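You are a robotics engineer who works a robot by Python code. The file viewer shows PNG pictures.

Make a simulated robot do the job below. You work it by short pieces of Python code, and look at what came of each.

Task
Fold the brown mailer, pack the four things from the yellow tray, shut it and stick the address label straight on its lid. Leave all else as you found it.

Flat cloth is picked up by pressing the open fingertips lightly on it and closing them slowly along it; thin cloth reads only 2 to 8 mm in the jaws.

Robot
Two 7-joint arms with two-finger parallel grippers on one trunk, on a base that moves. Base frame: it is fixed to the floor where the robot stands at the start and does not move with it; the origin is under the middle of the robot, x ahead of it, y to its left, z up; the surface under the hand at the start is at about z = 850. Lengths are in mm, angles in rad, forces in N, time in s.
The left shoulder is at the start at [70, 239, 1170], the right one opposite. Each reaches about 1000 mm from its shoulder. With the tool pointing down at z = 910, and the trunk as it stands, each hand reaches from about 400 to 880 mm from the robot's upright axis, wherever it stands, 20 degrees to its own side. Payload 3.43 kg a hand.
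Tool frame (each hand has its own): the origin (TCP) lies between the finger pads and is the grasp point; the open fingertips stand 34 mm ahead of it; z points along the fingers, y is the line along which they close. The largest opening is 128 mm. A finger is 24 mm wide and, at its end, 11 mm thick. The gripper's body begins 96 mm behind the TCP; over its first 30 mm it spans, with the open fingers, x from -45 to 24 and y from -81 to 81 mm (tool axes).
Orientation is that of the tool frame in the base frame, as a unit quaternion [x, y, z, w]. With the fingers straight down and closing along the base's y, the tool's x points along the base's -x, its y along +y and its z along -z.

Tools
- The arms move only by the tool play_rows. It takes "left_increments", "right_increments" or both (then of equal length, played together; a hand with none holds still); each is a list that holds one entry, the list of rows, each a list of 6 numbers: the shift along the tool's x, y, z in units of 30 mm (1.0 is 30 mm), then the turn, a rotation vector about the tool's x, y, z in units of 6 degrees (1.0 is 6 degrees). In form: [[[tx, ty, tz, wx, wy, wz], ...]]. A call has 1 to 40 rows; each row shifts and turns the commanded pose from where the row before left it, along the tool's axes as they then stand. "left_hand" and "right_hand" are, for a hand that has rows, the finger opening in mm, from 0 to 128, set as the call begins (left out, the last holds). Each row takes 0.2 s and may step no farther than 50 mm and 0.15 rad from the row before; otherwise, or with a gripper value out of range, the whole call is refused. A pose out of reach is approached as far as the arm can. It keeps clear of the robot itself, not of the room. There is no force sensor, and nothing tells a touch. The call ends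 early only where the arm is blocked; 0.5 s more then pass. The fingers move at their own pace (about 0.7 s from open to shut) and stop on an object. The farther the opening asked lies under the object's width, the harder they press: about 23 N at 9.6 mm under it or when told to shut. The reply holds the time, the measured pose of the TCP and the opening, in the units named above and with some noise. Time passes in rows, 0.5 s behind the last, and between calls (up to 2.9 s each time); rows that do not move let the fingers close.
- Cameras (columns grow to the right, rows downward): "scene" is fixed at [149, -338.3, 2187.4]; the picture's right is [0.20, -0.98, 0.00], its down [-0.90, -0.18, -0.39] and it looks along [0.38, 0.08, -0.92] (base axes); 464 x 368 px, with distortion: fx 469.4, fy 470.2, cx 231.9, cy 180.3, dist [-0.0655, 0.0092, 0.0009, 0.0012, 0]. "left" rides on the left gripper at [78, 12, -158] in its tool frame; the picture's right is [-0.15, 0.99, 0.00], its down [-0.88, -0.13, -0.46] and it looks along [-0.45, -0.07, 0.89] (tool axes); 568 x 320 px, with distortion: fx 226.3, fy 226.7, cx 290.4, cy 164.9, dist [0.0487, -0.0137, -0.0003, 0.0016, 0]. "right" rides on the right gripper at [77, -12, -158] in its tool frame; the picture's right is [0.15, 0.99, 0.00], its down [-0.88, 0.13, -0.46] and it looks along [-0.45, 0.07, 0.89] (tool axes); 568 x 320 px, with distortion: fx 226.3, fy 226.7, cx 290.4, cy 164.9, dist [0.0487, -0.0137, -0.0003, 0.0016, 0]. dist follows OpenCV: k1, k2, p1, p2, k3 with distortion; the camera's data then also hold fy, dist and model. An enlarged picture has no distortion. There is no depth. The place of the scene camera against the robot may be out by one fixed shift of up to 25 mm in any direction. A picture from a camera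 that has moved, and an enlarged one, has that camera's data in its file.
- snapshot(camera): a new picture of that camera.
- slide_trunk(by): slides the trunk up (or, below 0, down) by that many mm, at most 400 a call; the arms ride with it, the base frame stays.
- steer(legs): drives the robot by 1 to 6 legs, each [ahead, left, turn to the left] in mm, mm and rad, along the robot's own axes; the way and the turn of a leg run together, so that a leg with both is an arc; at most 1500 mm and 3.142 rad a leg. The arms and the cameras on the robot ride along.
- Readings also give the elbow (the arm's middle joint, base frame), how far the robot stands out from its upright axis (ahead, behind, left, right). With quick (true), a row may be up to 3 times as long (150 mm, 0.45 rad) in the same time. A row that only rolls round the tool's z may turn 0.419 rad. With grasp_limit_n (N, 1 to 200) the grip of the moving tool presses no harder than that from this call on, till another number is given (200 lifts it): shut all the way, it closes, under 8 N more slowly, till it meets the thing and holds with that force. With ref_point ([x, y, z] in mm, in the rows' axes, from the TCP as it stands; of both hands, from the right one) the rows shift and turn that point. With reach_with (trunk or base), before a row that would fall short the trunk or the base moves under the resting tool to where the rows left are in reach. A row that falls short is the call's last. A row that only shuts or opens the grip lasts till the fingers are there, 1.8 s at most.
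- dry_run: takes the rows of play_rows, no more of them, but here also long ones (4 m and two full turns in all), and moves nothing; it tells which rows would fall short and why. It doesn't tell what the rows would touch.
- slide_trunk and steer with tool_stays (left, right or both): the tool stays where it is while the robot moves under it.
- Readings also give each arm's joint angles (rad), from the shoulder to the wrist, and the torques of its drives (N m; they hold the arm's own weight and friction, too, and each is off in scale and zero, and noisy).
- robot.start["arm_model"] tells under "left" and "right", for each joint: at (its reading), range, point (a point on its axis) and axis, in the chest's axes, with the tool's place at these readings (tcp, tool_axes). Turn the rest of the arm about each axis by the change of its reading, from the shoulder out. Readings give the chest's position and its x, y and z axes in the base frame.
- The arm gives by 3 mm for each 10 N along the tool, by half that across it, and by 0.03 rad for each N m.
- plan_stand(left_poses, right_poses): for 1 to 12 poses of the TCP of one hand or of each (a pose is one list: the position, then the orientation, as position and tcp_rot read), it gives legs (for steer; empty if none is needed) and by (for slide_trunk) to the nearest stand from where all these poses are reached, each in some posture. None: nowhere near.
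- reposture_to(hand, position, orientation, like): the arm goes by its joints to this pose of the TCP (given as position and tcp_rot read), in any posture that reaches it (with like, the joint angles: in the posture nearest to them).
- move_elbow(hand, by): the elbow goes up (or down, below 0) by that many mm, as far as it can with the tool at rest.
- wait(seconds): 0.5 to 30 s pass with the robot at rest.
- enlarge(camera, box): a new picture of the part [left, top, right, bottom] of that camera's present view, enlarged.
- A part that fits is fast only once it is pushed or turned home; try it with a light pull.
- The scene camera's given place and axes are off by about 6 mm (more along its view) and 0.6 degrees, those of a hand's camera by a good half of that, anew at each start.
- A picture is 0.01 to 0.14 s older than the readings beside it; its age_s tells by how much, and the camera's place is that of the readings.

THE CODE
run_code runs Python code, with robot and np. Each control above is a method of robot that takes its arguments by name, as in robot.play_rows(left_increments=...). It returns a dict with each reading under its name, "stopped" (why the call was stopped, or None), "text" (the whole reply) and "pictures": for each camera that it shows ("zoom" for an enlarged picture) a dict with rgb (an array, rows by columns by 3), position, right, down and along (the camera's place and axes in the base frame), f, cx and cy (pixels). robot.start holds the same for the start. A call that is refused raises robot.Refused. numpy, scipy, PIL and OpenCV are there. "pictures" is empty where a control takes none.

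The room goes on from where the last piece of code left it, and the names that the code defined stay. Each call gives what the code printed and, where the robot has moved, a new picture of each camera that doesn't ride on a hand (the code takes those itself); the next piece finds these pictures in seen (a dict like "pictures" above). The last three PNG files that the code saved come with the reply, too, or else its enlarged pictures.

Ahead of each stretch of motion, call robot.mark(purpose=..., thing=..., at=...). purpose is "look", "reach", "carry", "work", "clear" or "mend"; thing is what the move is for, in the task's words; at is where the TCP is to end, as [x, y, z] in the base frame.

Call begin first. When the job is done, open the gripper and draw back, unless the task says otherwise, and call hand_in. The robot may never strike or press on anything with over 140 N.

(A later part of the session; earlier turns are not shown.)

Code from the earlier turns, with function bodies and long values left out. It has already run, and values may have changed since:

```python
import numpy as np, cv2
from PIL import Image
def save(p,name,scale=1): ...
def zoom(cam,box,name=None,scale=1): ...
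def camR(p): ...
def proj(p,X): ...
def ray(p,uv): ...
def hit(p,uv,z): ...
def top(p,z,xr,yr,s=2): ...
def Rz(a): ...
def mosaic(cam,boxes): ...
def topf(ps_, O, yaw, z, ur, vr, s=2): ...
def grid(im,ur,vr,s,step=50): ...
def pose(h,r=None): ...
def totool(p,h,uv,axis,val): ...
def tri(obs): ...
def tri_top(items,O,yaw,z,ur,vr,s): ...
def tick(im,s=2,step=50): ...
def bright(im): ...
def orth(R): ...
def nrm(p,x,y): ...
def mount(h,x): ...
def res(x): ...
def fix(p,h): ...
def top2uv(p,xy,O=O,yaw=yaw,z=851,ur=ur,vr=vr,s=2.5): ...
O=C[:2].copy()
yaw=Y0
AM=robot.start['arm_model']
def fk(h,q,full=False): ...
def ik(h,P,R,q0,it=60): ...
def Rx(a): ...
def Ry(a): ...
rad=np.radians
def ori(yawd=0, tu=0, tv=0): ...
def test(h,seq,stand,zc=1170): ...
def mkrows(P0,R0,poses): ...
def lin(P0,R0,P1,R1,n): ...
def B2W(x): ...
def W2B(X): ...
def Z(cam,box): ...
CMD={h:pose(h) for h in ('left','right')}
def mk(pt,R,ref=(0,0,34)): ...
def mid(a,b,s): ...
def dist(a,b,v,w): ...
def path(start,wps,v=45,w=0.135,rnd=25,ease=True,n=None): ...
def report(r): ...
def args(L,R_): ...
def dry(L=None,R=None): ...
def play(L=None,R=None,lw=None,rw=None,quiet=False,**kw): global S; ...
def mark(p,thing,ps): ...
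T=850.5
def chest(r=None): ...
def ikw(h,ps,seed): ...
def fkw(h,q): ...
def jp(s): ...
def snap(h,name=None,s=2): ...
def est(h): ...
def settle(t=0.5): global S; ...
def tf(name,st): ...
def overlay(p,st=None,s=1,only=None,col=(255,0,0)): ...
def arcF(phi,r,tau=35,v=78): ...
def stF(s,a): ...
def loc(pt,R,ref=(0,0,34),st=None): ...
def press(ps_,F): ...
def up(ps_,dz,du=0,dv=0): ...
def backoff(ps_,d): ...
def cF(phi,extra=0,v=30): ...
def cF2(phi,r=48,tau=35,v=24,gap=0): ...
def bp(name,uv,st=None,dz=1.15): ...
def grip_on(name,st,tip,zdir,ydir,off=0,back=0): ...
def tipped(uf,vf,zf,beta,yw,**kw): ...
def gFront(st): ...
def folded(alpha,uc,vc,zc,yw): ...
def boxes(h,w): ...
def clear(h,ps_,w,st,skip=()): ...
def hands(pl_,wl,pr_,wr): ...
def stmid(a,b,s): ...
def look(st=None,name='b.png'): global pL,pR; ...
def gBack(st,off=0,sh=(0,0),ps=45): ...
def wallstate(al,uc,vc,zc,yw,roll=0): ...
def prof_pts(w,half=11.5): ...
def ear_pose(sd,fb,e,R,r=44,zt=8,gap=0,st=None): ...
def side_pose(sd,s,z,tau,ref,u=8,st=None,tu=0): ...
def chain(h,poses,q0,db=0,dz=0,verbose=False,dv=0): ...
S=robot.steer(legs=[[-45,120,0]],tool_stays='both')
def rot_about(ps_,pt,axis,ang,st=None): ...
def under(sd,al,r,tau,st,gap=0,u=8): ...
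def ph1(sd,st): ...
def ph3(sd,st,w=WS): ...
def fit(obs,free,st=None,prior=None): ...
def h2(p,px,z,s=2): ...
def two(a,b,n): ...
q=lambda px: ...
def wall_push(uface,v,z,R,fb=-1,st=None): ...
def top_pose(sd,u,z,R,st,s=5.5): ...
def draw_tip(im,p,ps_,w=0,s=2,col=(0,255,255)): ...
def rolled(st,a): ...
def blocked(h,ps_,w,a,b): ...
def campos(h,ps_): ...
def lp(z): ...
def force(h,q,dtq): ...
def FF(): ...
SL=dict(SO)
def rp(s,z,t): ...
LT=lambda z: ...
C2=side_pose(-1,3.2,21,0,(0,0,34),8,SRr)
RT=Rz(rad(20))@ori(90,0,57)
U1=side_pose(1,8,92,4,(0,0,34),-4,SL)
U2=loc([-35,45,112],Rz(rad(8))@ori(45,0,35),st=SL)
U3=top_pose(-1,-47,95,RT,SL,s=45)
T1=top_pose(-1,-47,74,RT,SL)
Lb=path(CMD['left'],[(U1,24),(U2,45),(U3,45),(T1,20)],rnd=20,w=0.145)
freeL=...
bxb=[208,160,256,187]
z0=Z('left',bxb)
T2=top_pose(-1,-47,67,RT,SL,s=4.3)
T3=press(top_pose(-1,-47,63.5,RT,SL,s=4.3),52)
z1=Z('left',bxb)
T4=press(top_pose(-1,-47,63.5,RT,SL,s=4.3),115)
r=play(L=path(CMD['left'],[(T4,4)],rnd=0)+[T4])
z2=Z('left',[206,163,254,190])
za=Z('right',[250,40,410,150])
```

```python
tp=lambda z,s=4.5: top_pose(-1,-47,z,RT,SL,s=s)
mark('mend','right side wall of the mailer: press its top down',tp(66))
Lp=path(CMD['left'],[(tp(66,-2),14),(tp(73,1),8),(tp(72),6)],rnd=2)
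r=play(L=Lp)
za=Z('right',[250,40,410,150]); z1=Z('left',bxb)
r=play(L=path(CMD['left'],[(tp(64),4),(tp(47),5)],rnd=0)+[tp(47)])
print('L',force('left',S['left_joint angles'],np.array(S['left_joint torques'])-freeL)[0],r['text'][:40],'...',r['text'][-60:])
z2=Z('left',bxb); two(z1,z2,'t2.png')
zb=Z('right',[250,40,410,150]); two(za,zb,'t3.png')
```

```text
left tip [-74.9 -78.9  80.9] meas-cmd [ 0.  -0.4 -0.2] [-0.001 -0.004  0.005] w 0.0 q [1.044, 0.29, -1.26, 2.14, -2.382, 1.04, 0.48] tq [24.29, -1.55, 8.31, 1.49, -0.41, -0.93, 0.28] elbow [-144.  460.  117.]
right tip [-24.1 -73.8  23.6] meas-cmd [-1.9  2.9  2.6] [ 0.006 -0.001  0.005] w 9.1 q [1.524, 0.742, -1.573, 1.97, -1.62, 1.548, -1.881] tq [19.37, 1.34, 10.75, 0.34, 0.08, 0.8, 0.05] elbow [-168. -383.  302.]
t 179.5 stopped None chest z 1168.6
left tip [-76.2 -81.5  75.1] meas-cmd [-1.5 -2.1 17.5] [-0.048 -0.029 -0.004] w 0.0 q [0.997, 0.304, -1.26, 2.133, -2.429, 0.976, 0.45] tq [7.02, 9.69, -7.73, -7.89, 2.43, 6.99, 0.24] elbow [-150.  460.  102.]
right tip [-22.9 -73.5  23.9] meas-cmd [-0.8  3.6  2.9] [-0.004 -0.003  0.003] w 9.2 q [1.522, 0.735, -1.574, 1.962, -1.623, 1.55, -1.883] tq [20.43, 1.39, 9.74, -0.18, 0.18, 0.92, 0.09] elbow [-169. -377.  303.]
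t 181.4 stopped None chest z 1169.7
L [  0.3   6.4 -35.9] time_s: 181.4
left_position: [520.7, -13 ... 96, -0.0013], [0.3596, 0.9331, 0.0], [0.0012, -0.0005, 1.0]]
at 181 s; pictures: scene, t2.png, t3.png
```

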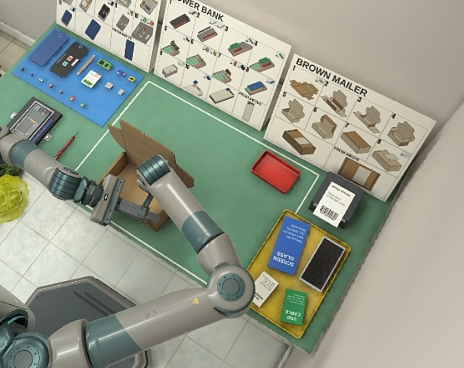

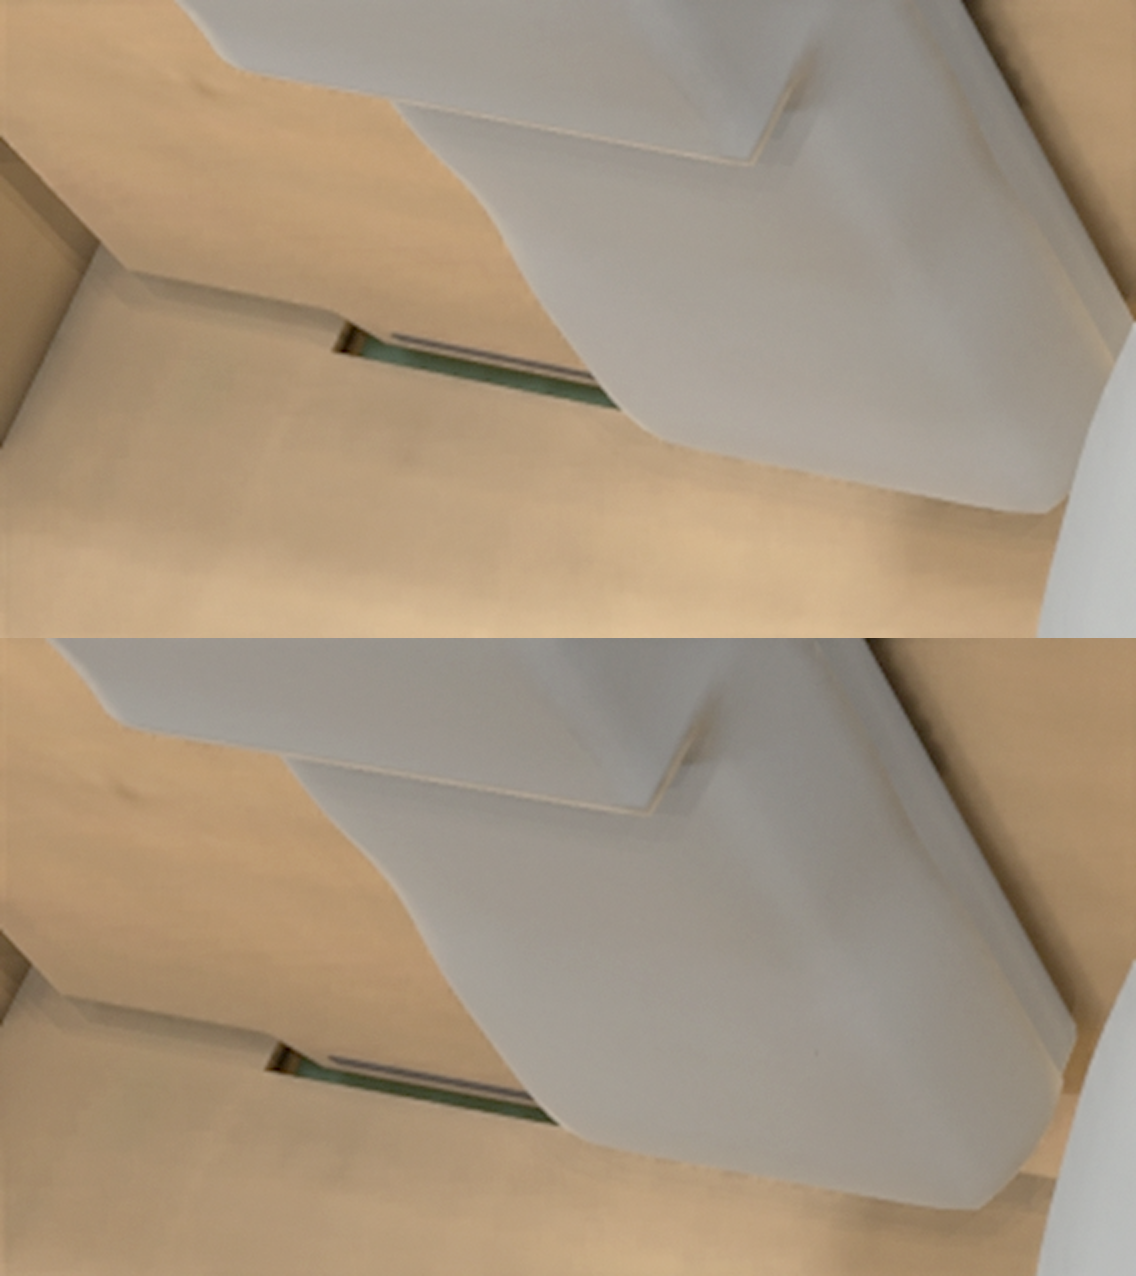

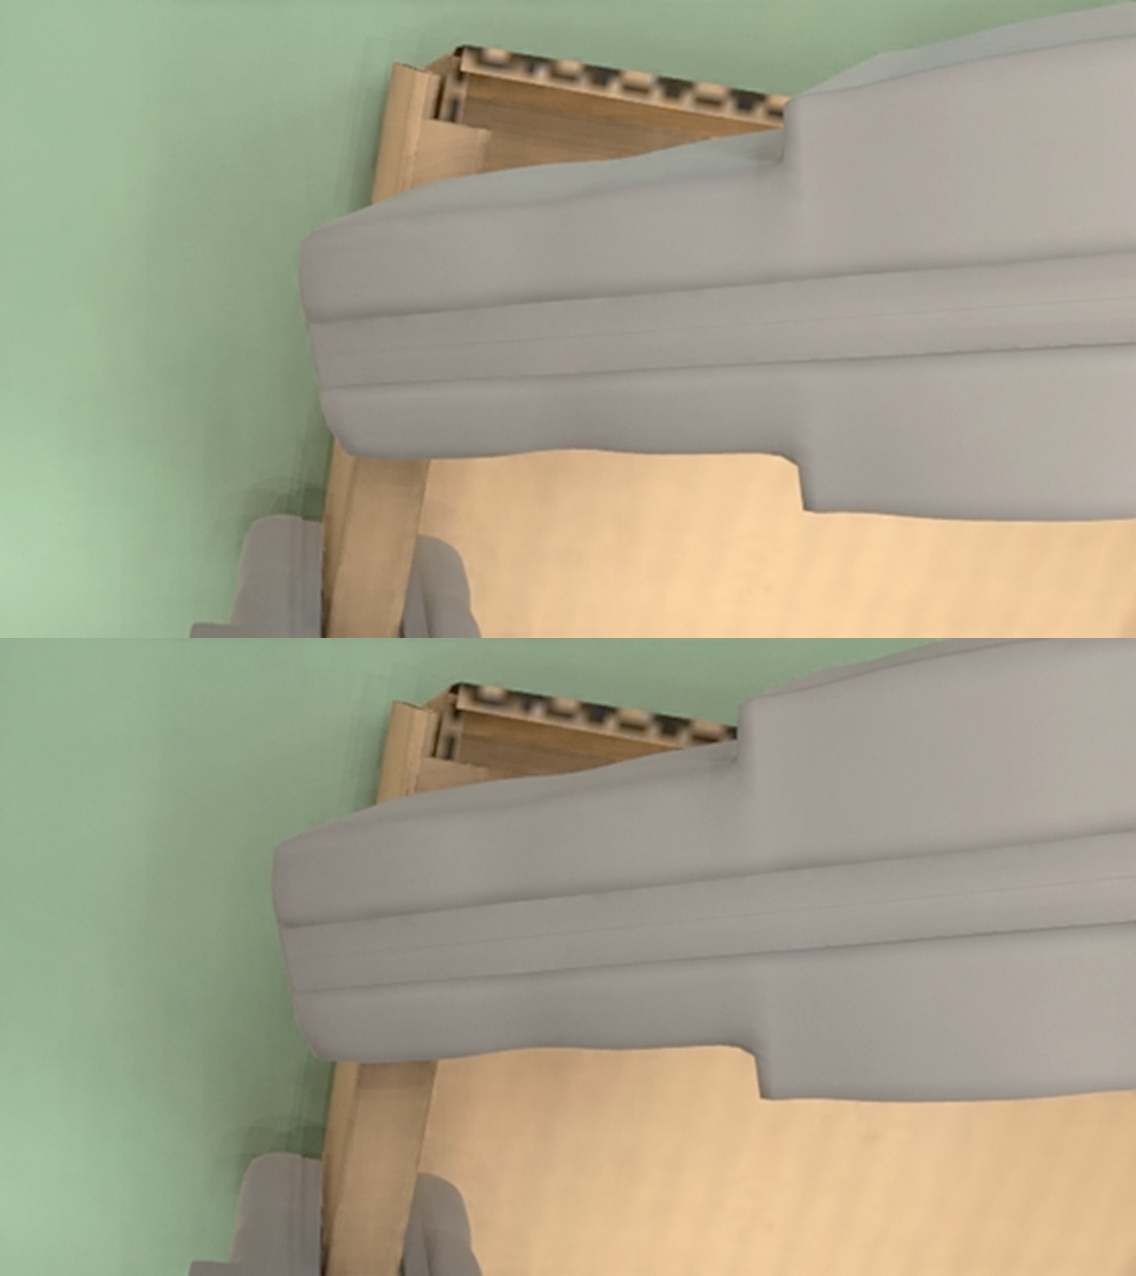

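```python
mark('work','right side wall of the mailer: check that the tabs hold',C2)
r=play(R=[up(C2,2.5,0,1),up(C2,3,0,1.5)],rw=17)
print('L',force('left',S['left_joint angles'],np.array(S['left_joint torques'])-freeL)[0])
z3=Z('left',bxb); two(z2,z3,'t2.png')
zb=Z('right',[292,42,332,64]); save(zb,'t3.png',2)
```

```text
left tip [-76.1 -81.7  74.6] meas-cmd [-1.5 -2.4 17.1] [-0.046 -0.029 -0.002] w 0.0 q [0.997, 0.304, -1.26, 2.133, -2.428, 0.976, 0.45] tq [7.92, 9.32, -7.77, -7.66, 2.26, 6.96, 0.3] elbow [-150.  460.  102.]
right tip [-22.7 -74.   23.6] meas-cmd [-0.4  1.1 -0.4] [0.008 0.003 0.005] w 16.9 q [1.522, 0.738, -1.571, 1.957, -1.614, 1.55, -1.892] tq [22.86, 1.44, 13.81, 0.46, -0.28, 0.2, -0.04] elbow [-170. -382.  304.]
t 183.2 stopped None chest z 1169.8
L [  0.3   6.  -35.1]
at 183 s; pictures: scene, t2.png, t3.png
```

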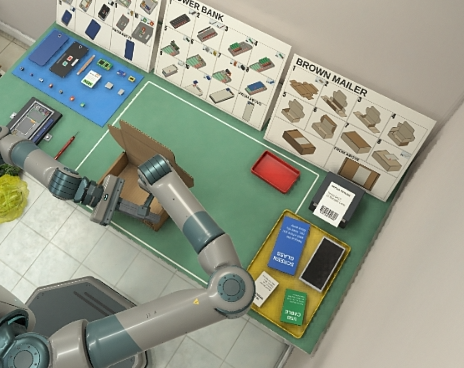

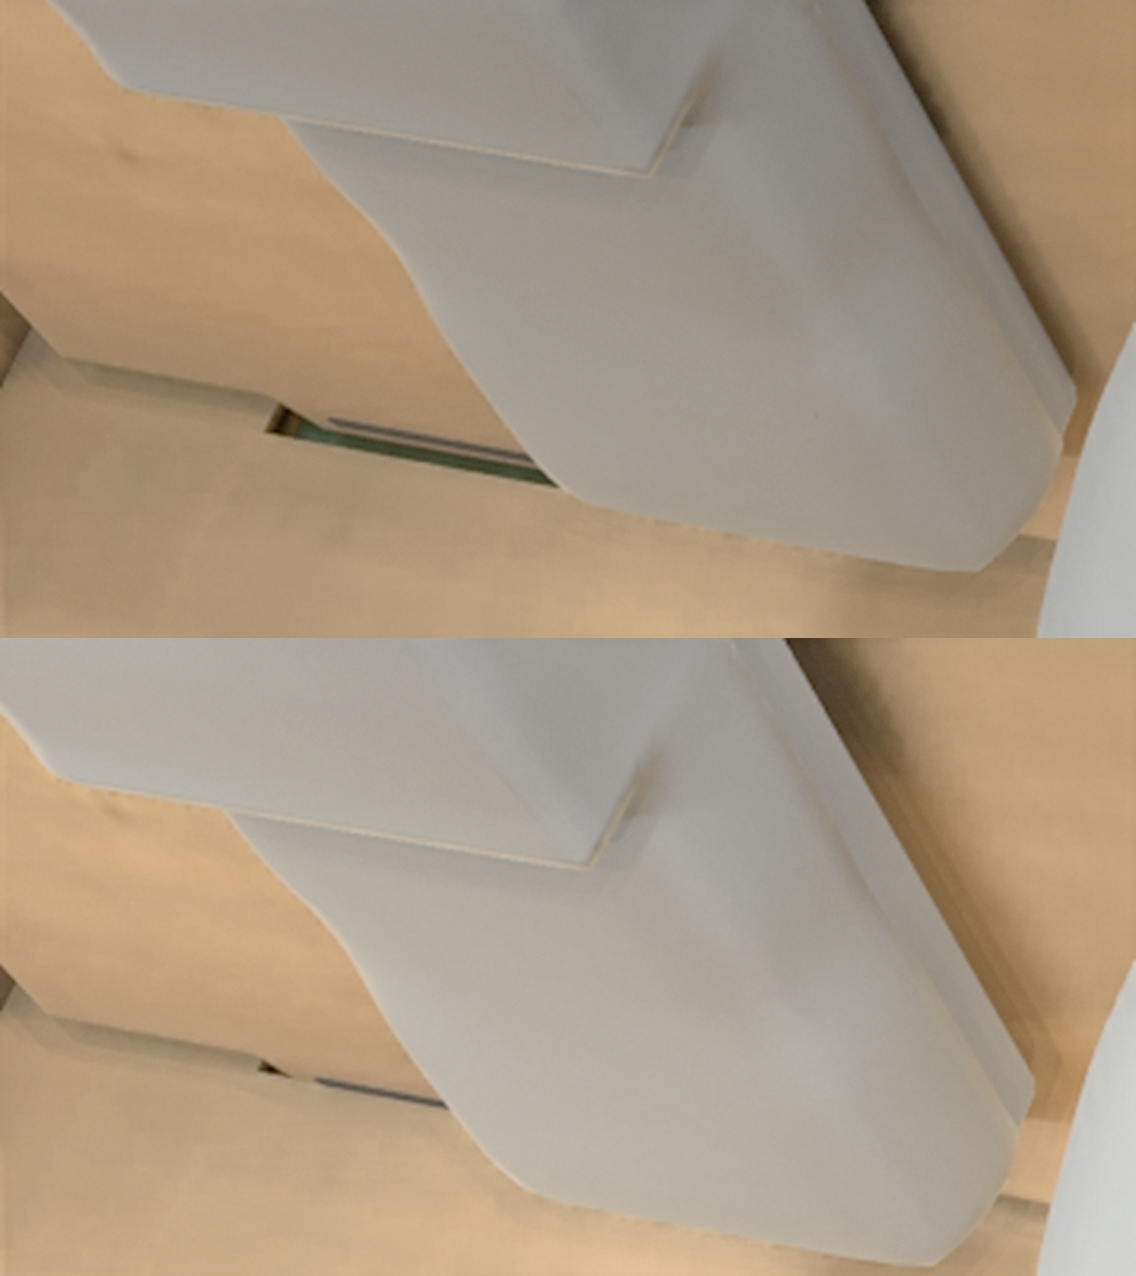

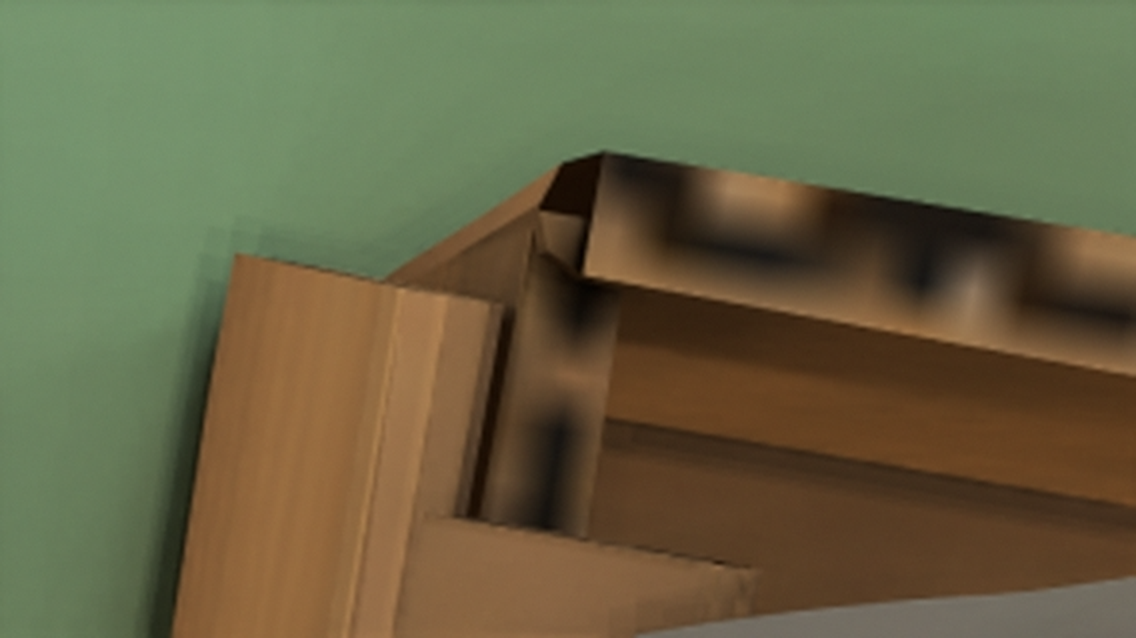

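```python
mark('clear','right side wall of the mailer',tp(78))
r=play(L=path(CMD['left'],[(tp(66),9),(tp(78,6),8)],rnd=0))
z4=Z('left',[208,157,256,184]); zl=Z('right',[486,104,554,142]); two(z4,zl,'t2.png')
zm=Z('right',[446,166,514,204]); save(zm,'t3.png',2)
```

```text
left tip [-74.6 -75.1  85.9] meas-cmd [ 0.3  1.9 -1.1] [ 0.001 -0.001  0.002] w 0.0 q [1.047, 0.293, -1.244, 2.143, -2.36, 1.052, 0.471] tq [24.35, -1.76, 9.37, 0.94, -0.45, -0.76, 0.13] elbow [-143.  455.  121.]
right tip [-21.8 -75.   24.1] meas-cmd [0.5 0.1 0.1] [0.008 0.003 0.005] w 16.9 q [1.524, 0.742, -1.571, 1.963, -1.614, 1.55, -1.888] tq [22.01, -0.28, 14.09, 0.86, -0.27, 0.22, 0.01] elbow [-171. -379.  302.]
t 184.6 stopped None chest z 1169.6
at 185 s; pictures: scene, t2.png, t3.png
```

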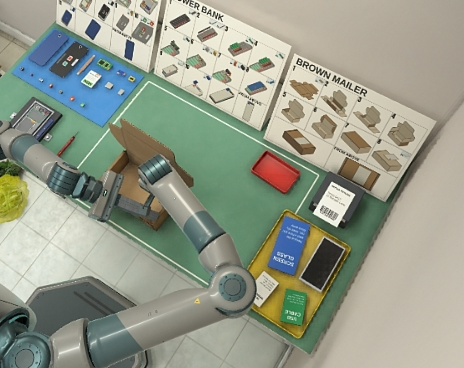

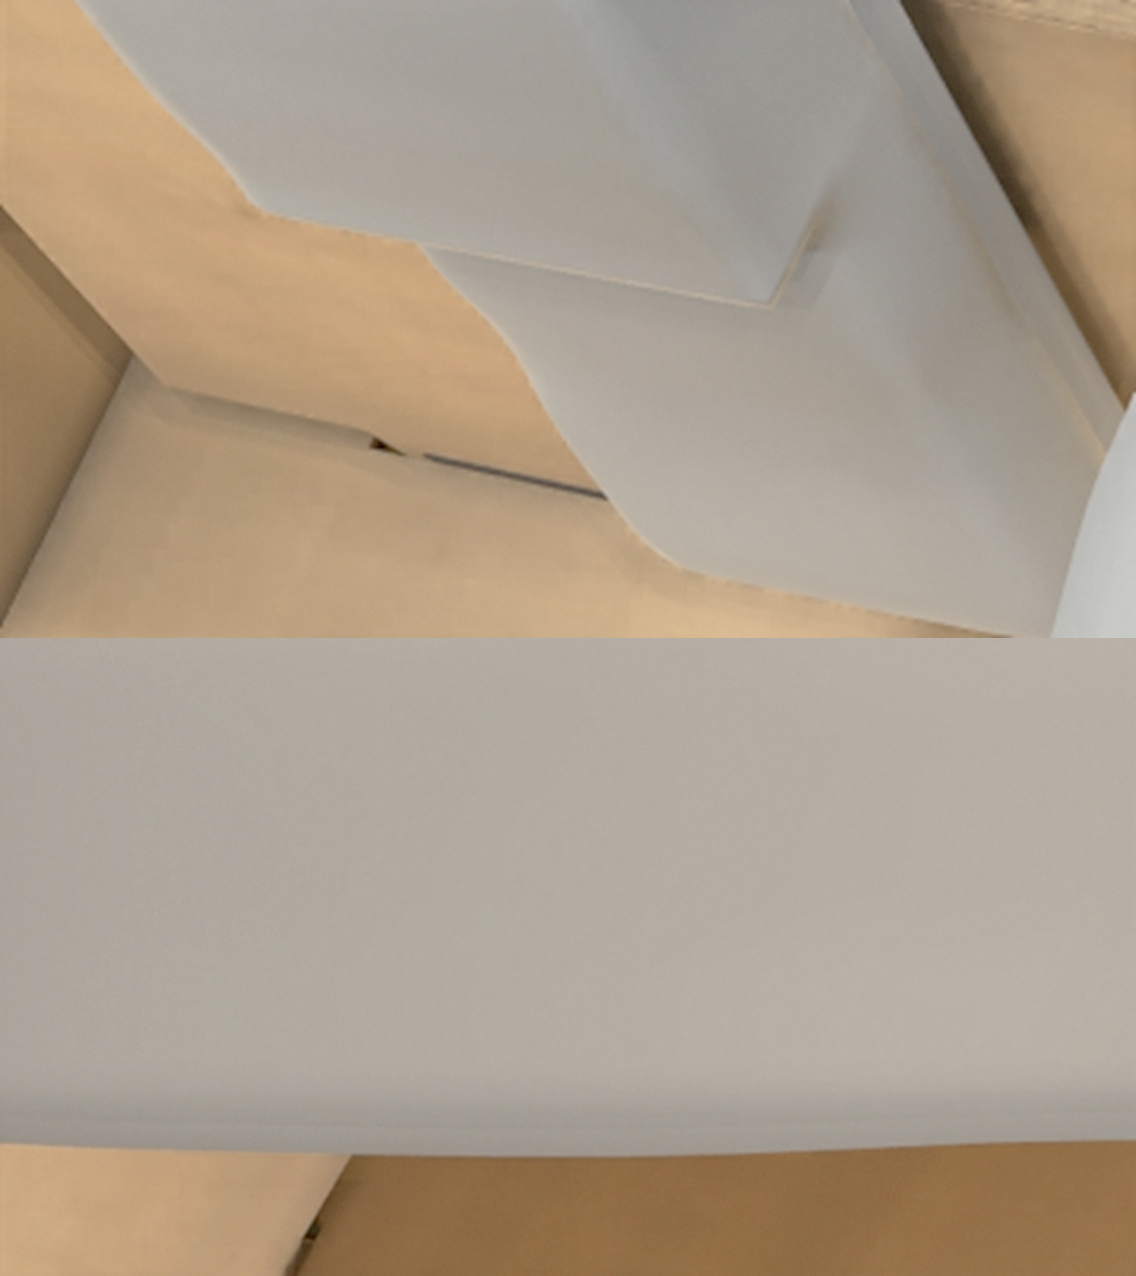

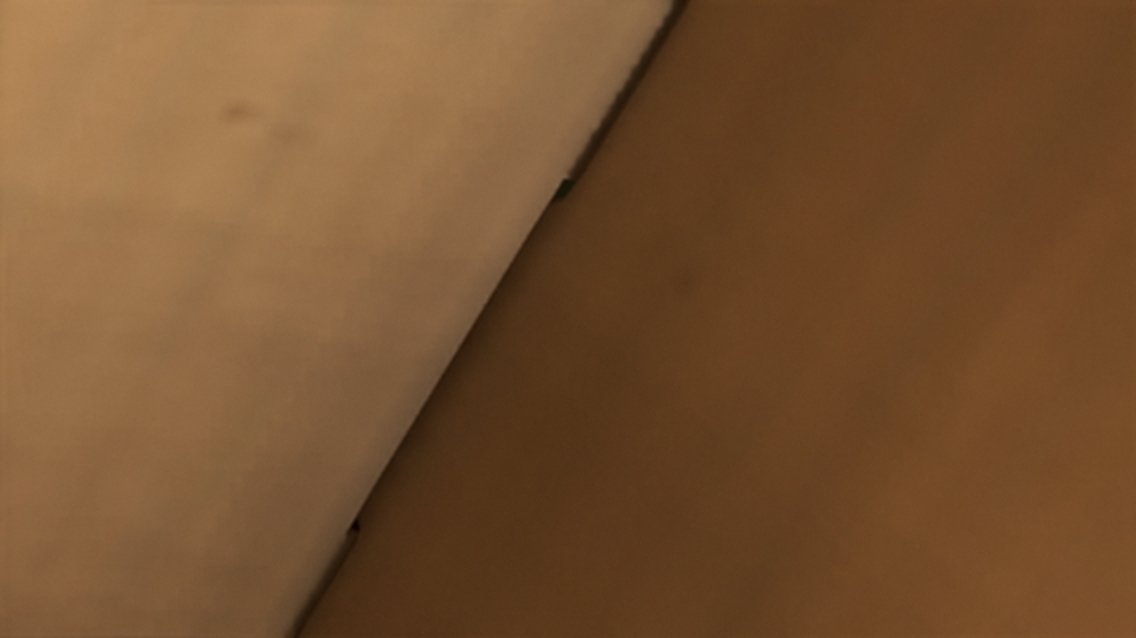

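```python
SL.update(outR=90,stripR=88,inR=90,stripL=90,inL=89,back=84.7,lid=-4)
def flap_pose(sd,st,back=0,psi=40,a=72,d=33,off=0):
    n='flapL' if sd>0 else 'flapR'; p=rad(psi)
    return grip_on(n,st,(128.7+a,sd*(96.7+d)),(-np.cos(p),-sd*np.sin(p),0),(0,0,sd),off,back)
def lidst(st,g,b=None,tk=None,back=None):
    s=dict(st)
    if back is not None: s['back']=back
    s['lid']=90+g-s['back']
    if b is not None: s['flapL']=s['flapR']=b
    if tk is not None: s['tuck']=tk
    return s
seqs=[lidst(SL,-9,b,85) for b in np.linspace(0,97,9)]+[lidst(SL,g,97,85) for g in np.linspace(-9,36,7)[1:]]
for h,sd in (('left',1),('right',-1)):
    P_=[flap_pose(sd,s) for s in seqs]
    pre=path(CMD[h],[loc([-20,sd*90,170],ori(sd*90,0,sd*45),st=SL),P_[0]])
    q=chain(h,pre,S[h+'_joint angles'])[-1]
    for db in (0,-120):
        print(h,db,chain(h,P_,q,db=db,verbose=(db==0))[:4])
print([hands(flap_pose(1,s),3,flap_pose(-1,s),3)[0] for s in seqs])
print([clear('left',flap_pose(1,s),3,s,skip=('flapL',))[0] for s in seqs])
print(AM['left']['range'])
```

```text
[ 1.39  0.55 -1.22  1.49 -1.19  1.36 -0.65] 0.0 [ 98. 329. 339.] [-136.  562.  264.]
[ 1.41  0.62 -1.26  1.66 -1.31  1.23 -0.35] 0.0 [ 55. 326. 346.] [-149.  586.  273.]
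[ 1.45  0.66 -1.31  1.81 -1.47  1.14 -0.01] 0.0 [ 13. 313. 352.] [-155.  599.  286.]
[ 1.5   0.66 -1.37  1.94 -1.65  1.13  0.36] 0.0 [-24. 292. 358.] [-155.  599.  301.]
[ 1.54  0.62 -1.41  2.03 -1.81  1.19  0.72] 0.0 [-57. 264. 363.] [-146.  587.  315.]
[ 1.58  0.56 -1.44  2.08 -1.93  1.32  1.04] 0.0 [-83. 229. 367.] [-132.  562.  328.]
[ 1.62  0.47 -1.48  2.09 -2.    1.46  1.32] 0.0 [-101.  190.  370.] [-116.  526.  341.]
[ 1.65  0.36 -1.52  2.06 -2.01  1.59  1.56] 0.0 [-111.  147.  371.] [-102.  485.  356.]
[ 1.69  0.26 -1.56  1.99 -1.97  1.7   1.78] 0.0 [-112.  103.  371.] [-92. 441. 370.]
[ 1.71  0.25 -1.64  2.1  -2.1   1.72  1.91] 0.0 [-151.  105.  348.] [-93. 437. 377.]
[ 1.73  0.22 -1.73  2.2  -2.23  1.76  2.06] 0.0 [-186.  106.  320.] [-91. 425. 381.]
[ 1.74  0.17 -1.83  2.27 -2.37  1.83  2.19] 0.0 [-217.  107.  287.] [-89. 405. 382.]
[ 1.74  0.11 -1.95  2.32 -2.49  1.92  2.33] 0.0 [-244.  107.  251.] [-86. 378. 379.]
[ 1.78 -0.   -2.13  2.34 -2.57  1.98  2.52] 0.0 [-266.  108.  211.] [-89. 333. 391.]
[ 1.85 -0.19 -2.34  2.33 -2.55  1.99  2.81] 6.9 [-283.  109.  169.] [-104.  260.  413.]
left 0 (15.8, 0.02, 169, 260)
left -120 (0.0, 0.02, 169, 374)
[ 1.54  0.91 -1.46  1.49 -0.95  1.36 -0.95] 0.0 [  79. -277.  339.] [-219. -435.  313.]
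[ 1.57  0.99 -1.49  1.66 -1.04  1.2  -0.68] 0.0 [  36. -271.  346.] [-245. -457.  321.]
[ 1.61  1.04 -1.54  1.82 -1.19  1.08 -0.36] 0.0 [  -4. -257.  352.] [-265. -471.  331.]
[ 1.67  1.07 -1.59  1.97 -1.38  1.01  0.01] 0.0 [ -41. -233.  358.] [-275. -477.  342.]
[ 1.72  1.06 -1.63  2.09 -1.6   1.02  0.41] 0.0 [ -71. -203.  363.] [-272. -475.  352.]
[ 1.75  1.01 -1.65  2.18 -1.78  1.11  0.79] 0.0 [ -95. -167.  367.] [-258. -463.  362.]
[ 1.77  0.93 -1.66  2.24 -1.9   1.25  1.13] 0.0 [-111. -126.  370.] [-232. -442.  372.]
[ 1.79  0.83 -1.68  2.25 -1.96  1.41  1.42] 0.0 [-118.  -83.  371.] [-201. -411.  383.]
[ 1.8   0.71 -1.7   2.23 -1.95  1.56  1.68] 0.0 [-116.  -40.  371.] [-172. -372.  395.]
[ 1.79  0.72 -1.74  2.35 -2.13  1.59  1.81] 0.0 [-155.  -38.  348.] [-171. -374.  389.]
[ 1.76  0.7  -1.8   2.46 -2.31  1.66  1.93] 0.0 [-190.  -37.  320.] [-166. -369.  379.]
[ 1.75  0.67 -1.91  2.49 -2.52  1.75  2.06] 18.6 [-205.  -34.  286.] [-157. -358.  371.]
[ 1.73  0.61 -2.06  2.49 -2.73  1.86  2.19] 39.4 [-214.  -30.  244.] [-143. -338.  363.]
[ 1.82  0.43 -2.37  2.49 -2.84  1.96  2.48] 44.4 [-231.  -26.  198.] [-117. -276.  396.]
[ 1.83  0.21 -2.55  2.49 -2.84  1.99  2.8 ] 36.2 [-254.  -10.  164.] [ -94. -187.  404.]
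right 0 (85.5, 0.02, 164, -477)
right -120 (79.4, 0.02, 170, -422)
[241.0, 234.7, 226.5, 216.9, 206.2, 171.2, 121.7, 75.5, 14.1, 14.1, 14.1, 14.1, 14.1, 14.1, 14.1]
[(22.7, 'tip+', 'lid'), (22.7, 'tip+', 'lid'), (22.7, 'tip+', 'lid'), (22.7, 'tip+', 'lid'), (22.7, 'tip+', 'lid'), (22.7, 'tip+', 'lid'), (18.6, 'shank+', 'tuck'), (11.3, 'shank+', 'tuck'), (5.8, 'shank+', 'tuck'), (5.8, 'shank+', 'tuck'), (5.8, 'shank+', 'tuck'), (5.8, 'shank+', 'tuck'), (5.8, 'shank+', 'tuck'), (5.8, 'shank+', 'tuck'), (5.8, 'shank+', 'tuck')]
[[-1.15192, 2.96706], [-0.40143, 2.56563], [-2.56563, 2.56563], [0.03491, 2.51327], [-2.86234, 2.86234], [-2.00713, 2.00713], [-3.00197, 3.00197]]
at 185 s; pictures: none, as the robot has not moved
```

```python
zb=Z('right',[292,42,332,64]); save(zb,'t3.png',2)
c=CMD['right']; tipc=W2B(c[0]+34*c[1][:,2])
W1=loc([-42,-55,108],RT,st=SL); W2=loc([-25,120,170],Rz(rad(5))@ori(90,0,45),st=SL); LP=loc([50,215,200],ori(90,0,35),st=SL)
Lp=path(CMD['left'],[(W1,35),(W2,48),(LP,48)],rnd=30)
Ra=path(c,[(up(c,50,-6),18)],n=4)
print(len(Lp),len(Ra),[clear('left',p,0,SL)[0][0] for p in Lp],min(hands(a,0,b,17) for a,b in zip(Lp,Ra)))
Ra+= [Ra[-1]]*(len(Lp)-len(Ra))
if dry(L=Lp):
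    mark('clear','right side wall of the mailer',Ra[-1])
    play(L=Lp,R=Ra,grasp_limit_n=200)
    look(SL,'s1.png')
    za=Z('right',[270,40,350,130]); save(za,'t2.png',2)
```

```text
10 4 [17.6, 31.7, 45.9, 61.3, 77.0, 87.2, 88.6, 68.2, 66.6, 72.8] (23.8, 'tip-', 'shank+')
dry: every row is in reach
left tip [ 26.6 240.3 200.5] meas-cmd [-3.  -2.3  0.4] [-0.003 -0.003  0.001] w 0.0 q [1.452, 0.749, -1.101, 1.744, -1.248, 1.457, -0.586] tq [27.29, 0.24, 9.82, -1.48, 0.18, -0.55, 0.14] elbow [-179.  635.  296.]
right tip [-30.  -74.6  71.5] meas-cmd [-1.7  0.5 -2.5] [0.008 0.003 0.005] w 16.9 q [1.607, 0.749, -1.546, 1.99, -1.525, 1.6, -1.869] tq [22.62, -0.2, 14.07, -0.13, -0.27, 0.22, 0.06] elbow [-170. -384.  334.]
t 187.9 stopped None chest z 1169.5
at 188 s; pictures: scene, t3.png, s1.png, t2.png
```

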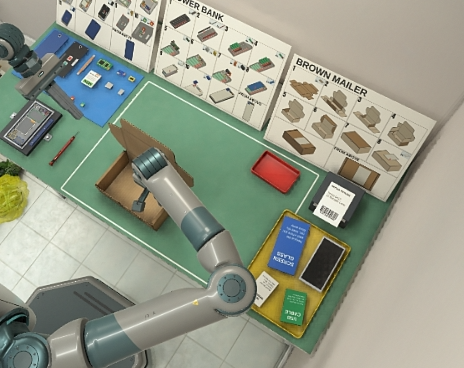

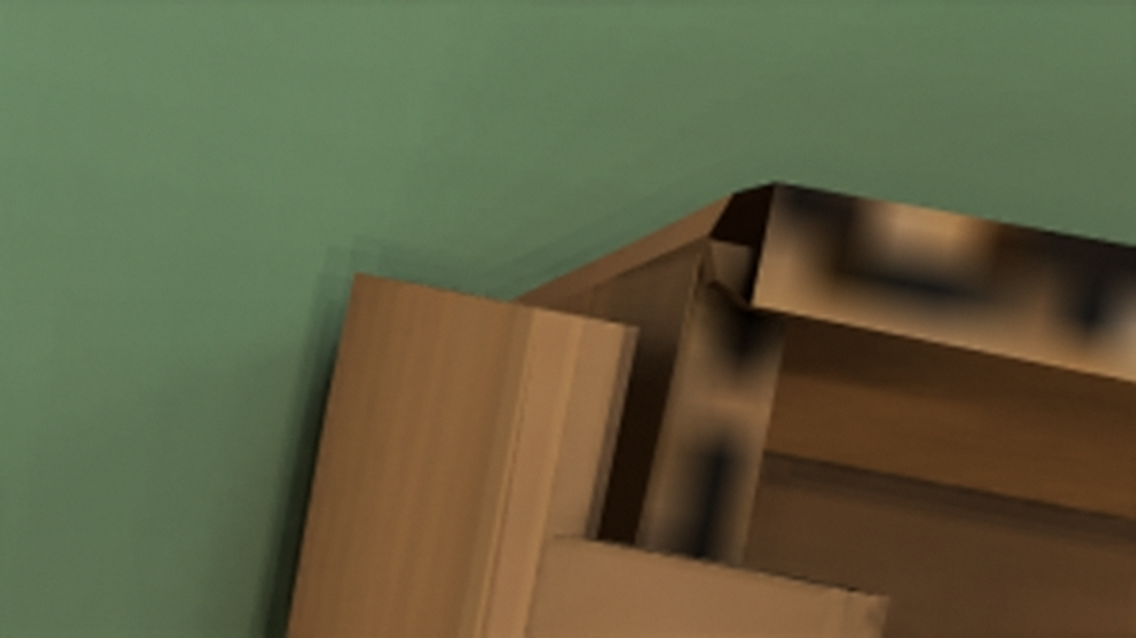

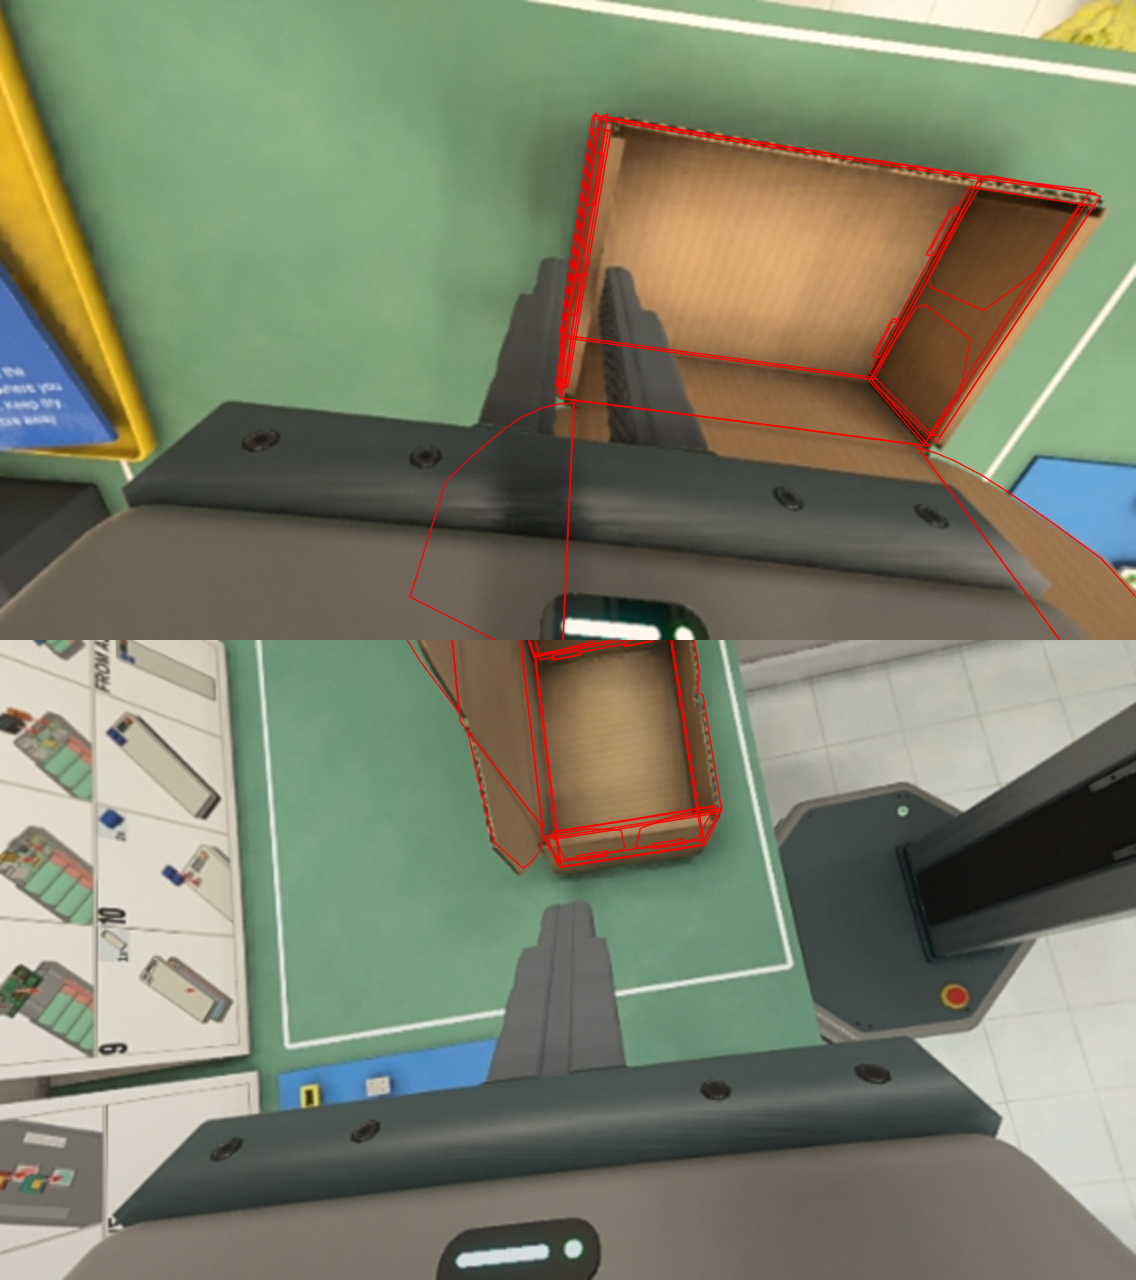

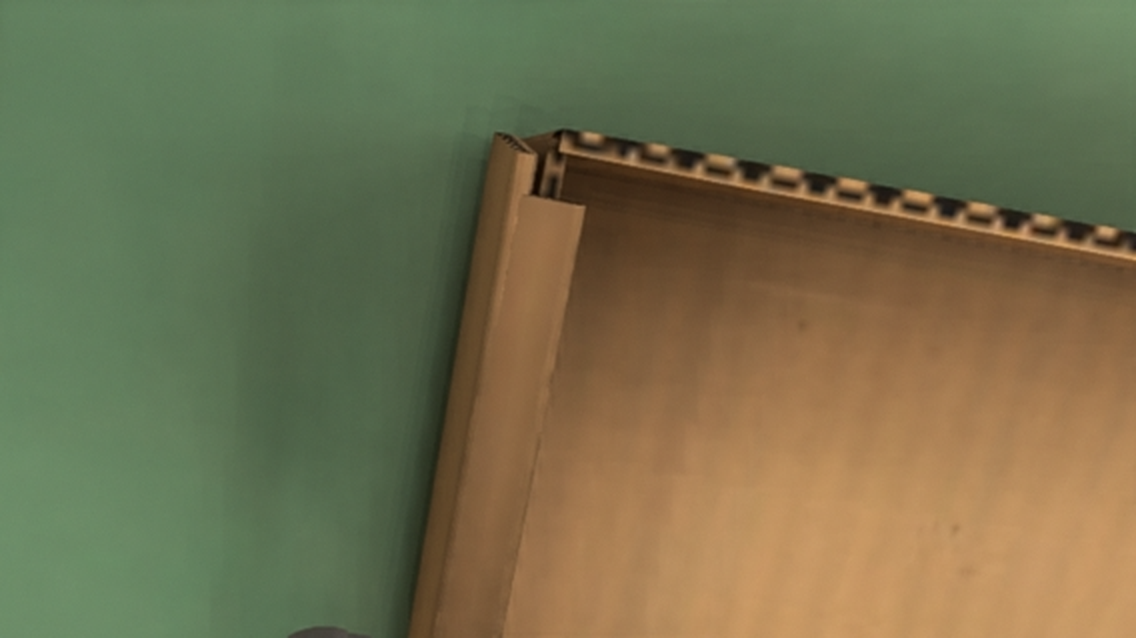

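```python
a=h2(za,(553,201),65.5); b=h2(za,(474,632),65.5); P,R_=za['tool']; off=Rz(-yaw)@(P-CMD['right'][0])
print(a.round(1),b.round(1),'pic-cmd',off.round(1))
c=CMD['right']; tipc=W2B(c[0]+34*c[1][:,2])
vc=b[1]+(b[1]-a[1])/(b[0]-a[0])*(tipc[0]-b[0])-0.3*off[1]+0.6-0.6+1.0
print(tipc,vc)
bxl=[262,0,334,20]
z0=Z('left',bxl)
RP=lambda z: mk([tipc[0],vc,z],Rz(-yaw)@c[1])
mark('work','right side wall of the mailer: press its top down',RP(65))
r=play(R=[RP(73),RP(71),RP(67),RP(62),RP(57),RP(53),RP(52)],rw=0)
z1=Z('left',bxl); two(z0,z1,'t2.png')
```

```text
[-91.1 -67.5  65.5] [-39.7 -69.4  65.5] pic-cmd [-1.   2.2  0.9]
[-28.16812705 -75.39433129  74.        ] -69.5247262575169
left tip [ 25.4 242.7 201.8] meas-cmd [-4.3  0.1  1.7] [-0.004 -0.005  0.002] w 0.0 q [1.45, 0.747, -1.101, 1.738, -1.248, 1.457, -0.59] tq [26.08, 0.65, 8.92, -1.25, 0.17, -0.5, 0.18] elbow [-178.  634.  293.]
right tip [-29.4 -65.5  65.1] meas-cmd [-1.4  4.1 13.1] [-0.003 -0.005  0.005] w 0.0 q [1.592, 0.731, -1.552, 1.988, -1.552, 1.592, -1.854] tq [9.5, -0.43, -0.03, -0.16, -0.11, 0.03, 0.05] elbow [-168. -379.  326.]
t 189.4 stopped None chest z 1169.3
at 190 s; pictures: scene, t2.png
```

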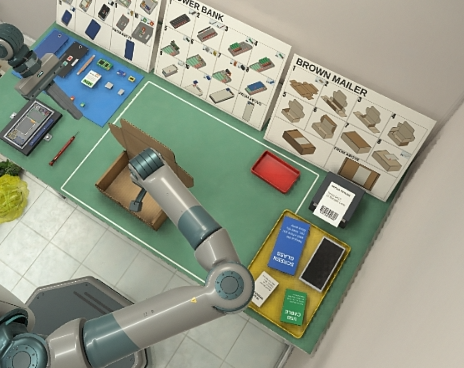

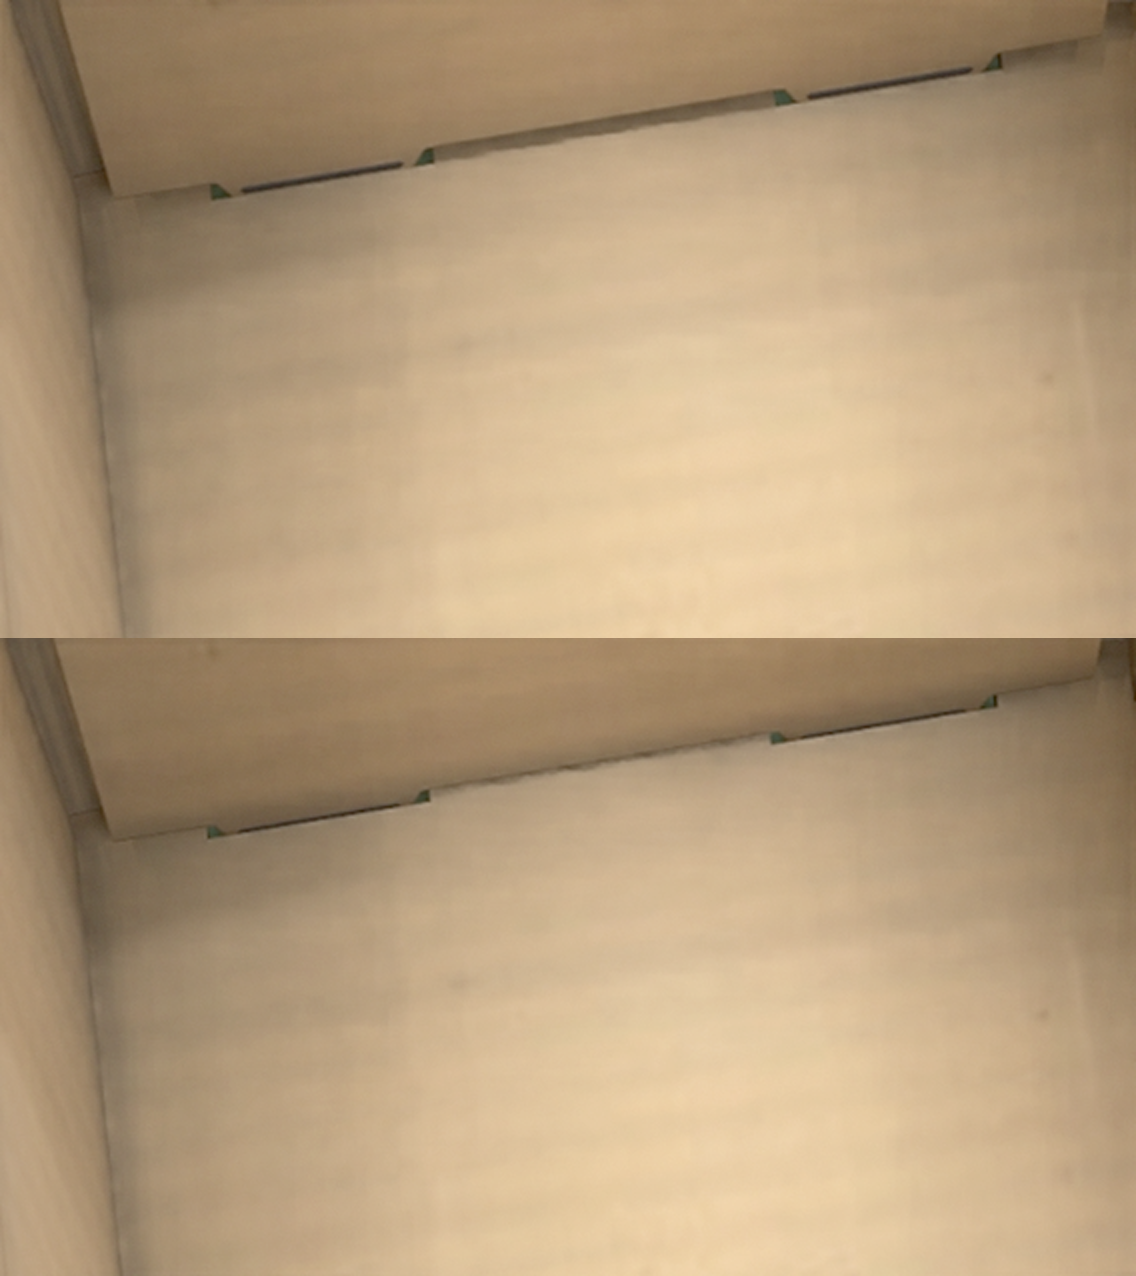

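```python
zs=Z('scene',[235,165,375,345]); save(zs,'t2.png',2)
print(zs['rgb'].shape, 'SC' in globals() and SC)
im=topf([zs],O,yaw,T+10,(-160,340),(-620,-330),2); Image.fromarray(grid(im,(-160,340),(-620,-330),2)).save('t3.png')
```

```text
(374, 464, 3) False
at 190 s; pictures: t2.png, t3.png
```

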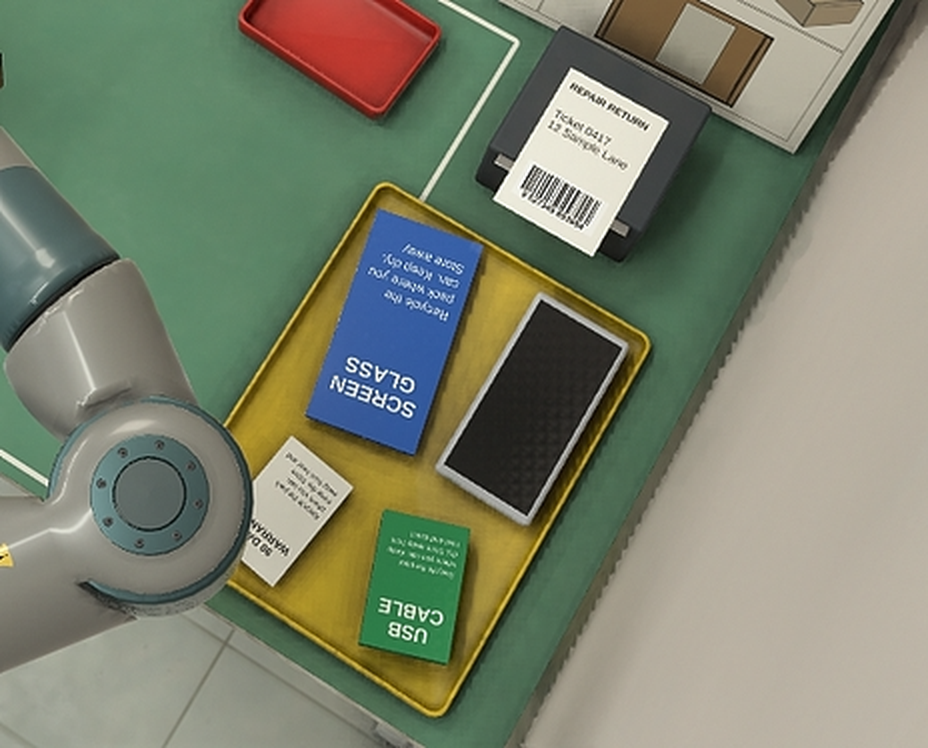

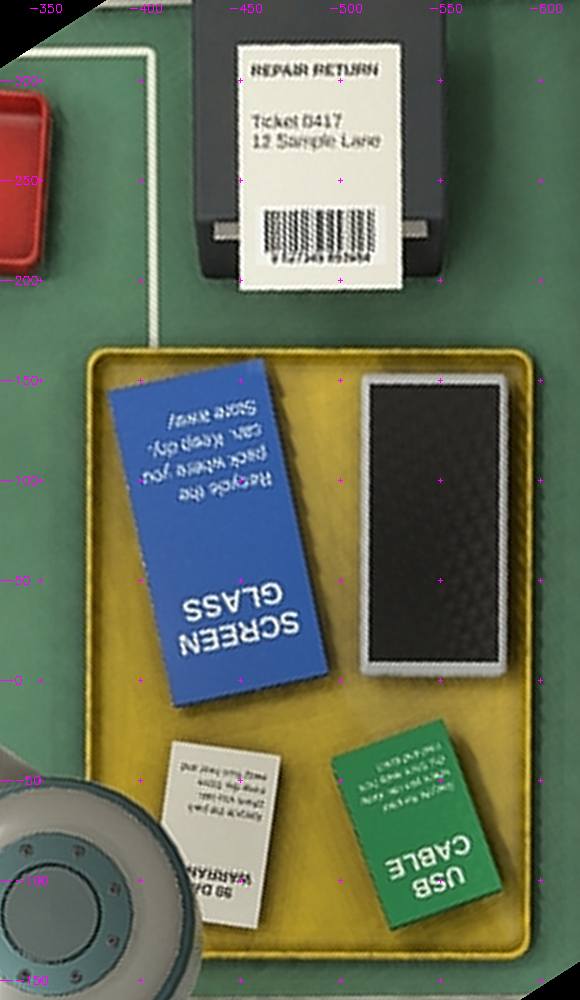

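```python
c=CMD['right']
for yw in (0,-180):
    Rw=ori(yw)
    V0=up(c,45); Vm=mk([10,-300,150],ori(yw/2)); V1=mk([82,-530,105],Rw); V2=mk([82,-533,8],Rw)
    P_=path(c,[(V0,25),(Vm,48),(V1,48),(V2,40)],w=0.148)
    print(yw,len(P_),chain('right',P_,S['right_joint angles']))
    r=robot.dry_run(**args(None,P_)); print(r['text'][:400])
print(AM['right']['range'])
```

```text
0 16 (89.3, 0.02, 278, -480, array([ 1.50095091,  0.98537809, -1.5795338 ,  0.84380737, -1.55434997,
        1.49761469, -2.98197   ]))
right hand would fall short: row 12, 13, 14 (row 12: joint 7 at its end (1 is at the shoulder); short by 22.0 mm and 0.0 rad; another posture of the arm reaches the last pose; with reach_with the robot looks for a place from which the rows are in reach)
-180 26 (0.0, 0.35, 278, -479, array([ 1.59213268,  0.97992853, -1.78661523,  0.84429181, -1.4285642 ,
        1.4336593 , -0.14270104]))
every row is in reach
[[-1.15192, 2.96706], [-0.40143, 2.56563], [-2.56563, 2.56563], [0.03491, 2.51327], [-2.86234, 2.86234], [-2.00713, 2.00713], [-3.00197, 3.00197]]
at 190 s; pictures: scene
```

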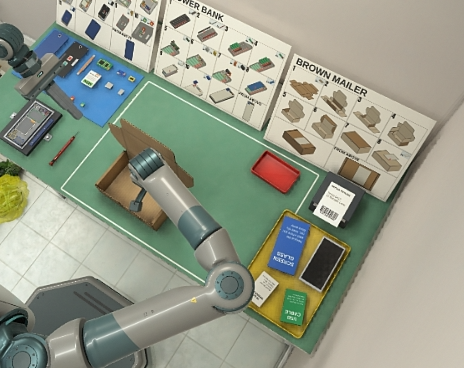

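```python
V0=up(c,40); V0=(V0[0],Rz(rad(-8))@V0[1]); Vm=mk([5,-290,140],ori(-95)); V1=mk([82,-528,100],ori(-180))
P_=path(c,[(V0,25),(Vm,48),(V1,48)],w=0.148)
print(len(P_),[clear('right',p,92,SL)[0][0] for p in P_[:12]])
mark('reach','phone',mk([82,-533,6],ori(-180)))
play(R=P_[:2],quiet=True) if False else None
play(R=P_,rw=92) if False else None
```

```text
23 [35.5, 38.4, 28.6, 20.2, 22.5, 15.0, 20.8, 34.9, 61.0, 90.5, 121.3, 137.5]
at 190 s; pictures: none, as the robot has not moved
```

```python
play(R=P_)
pR=snap('right','s1.png')
z1=Z('left',bxl); save(z1,'t2.png',2)
```

```text
left tip [ 27.4 240.1 200.6] meas-cmd [-2.2 -2.6  0.6] [ 0.    -0.003 -0.   ] w 0.0 q [1.452, 0.749, -1.101, 1.742, -1.248, 1.457, -0.588] tq [26.4, 0.34, 9.27, -1.4, 0.2, -0.56, 0.14] elbow [-179.  632.  293.]
right tip [  81.1 -526.2  100.3] meas-cmd [-1.   1.8  0.3] [ 0.    -0.002 -0.   ] w 0.0 q [1.665, 1.016, -1.58, 0.922, -1.576, 1.655, -0.091] tq [21.54, -1.83, 10.2, 1.01, -0.17, 0.11, -0.01] elbow [-256. -463.  342.]
t 195.4 stopped None chest z 1170.2
at 195 s; pictures: scene, s1.png, t2.png
```

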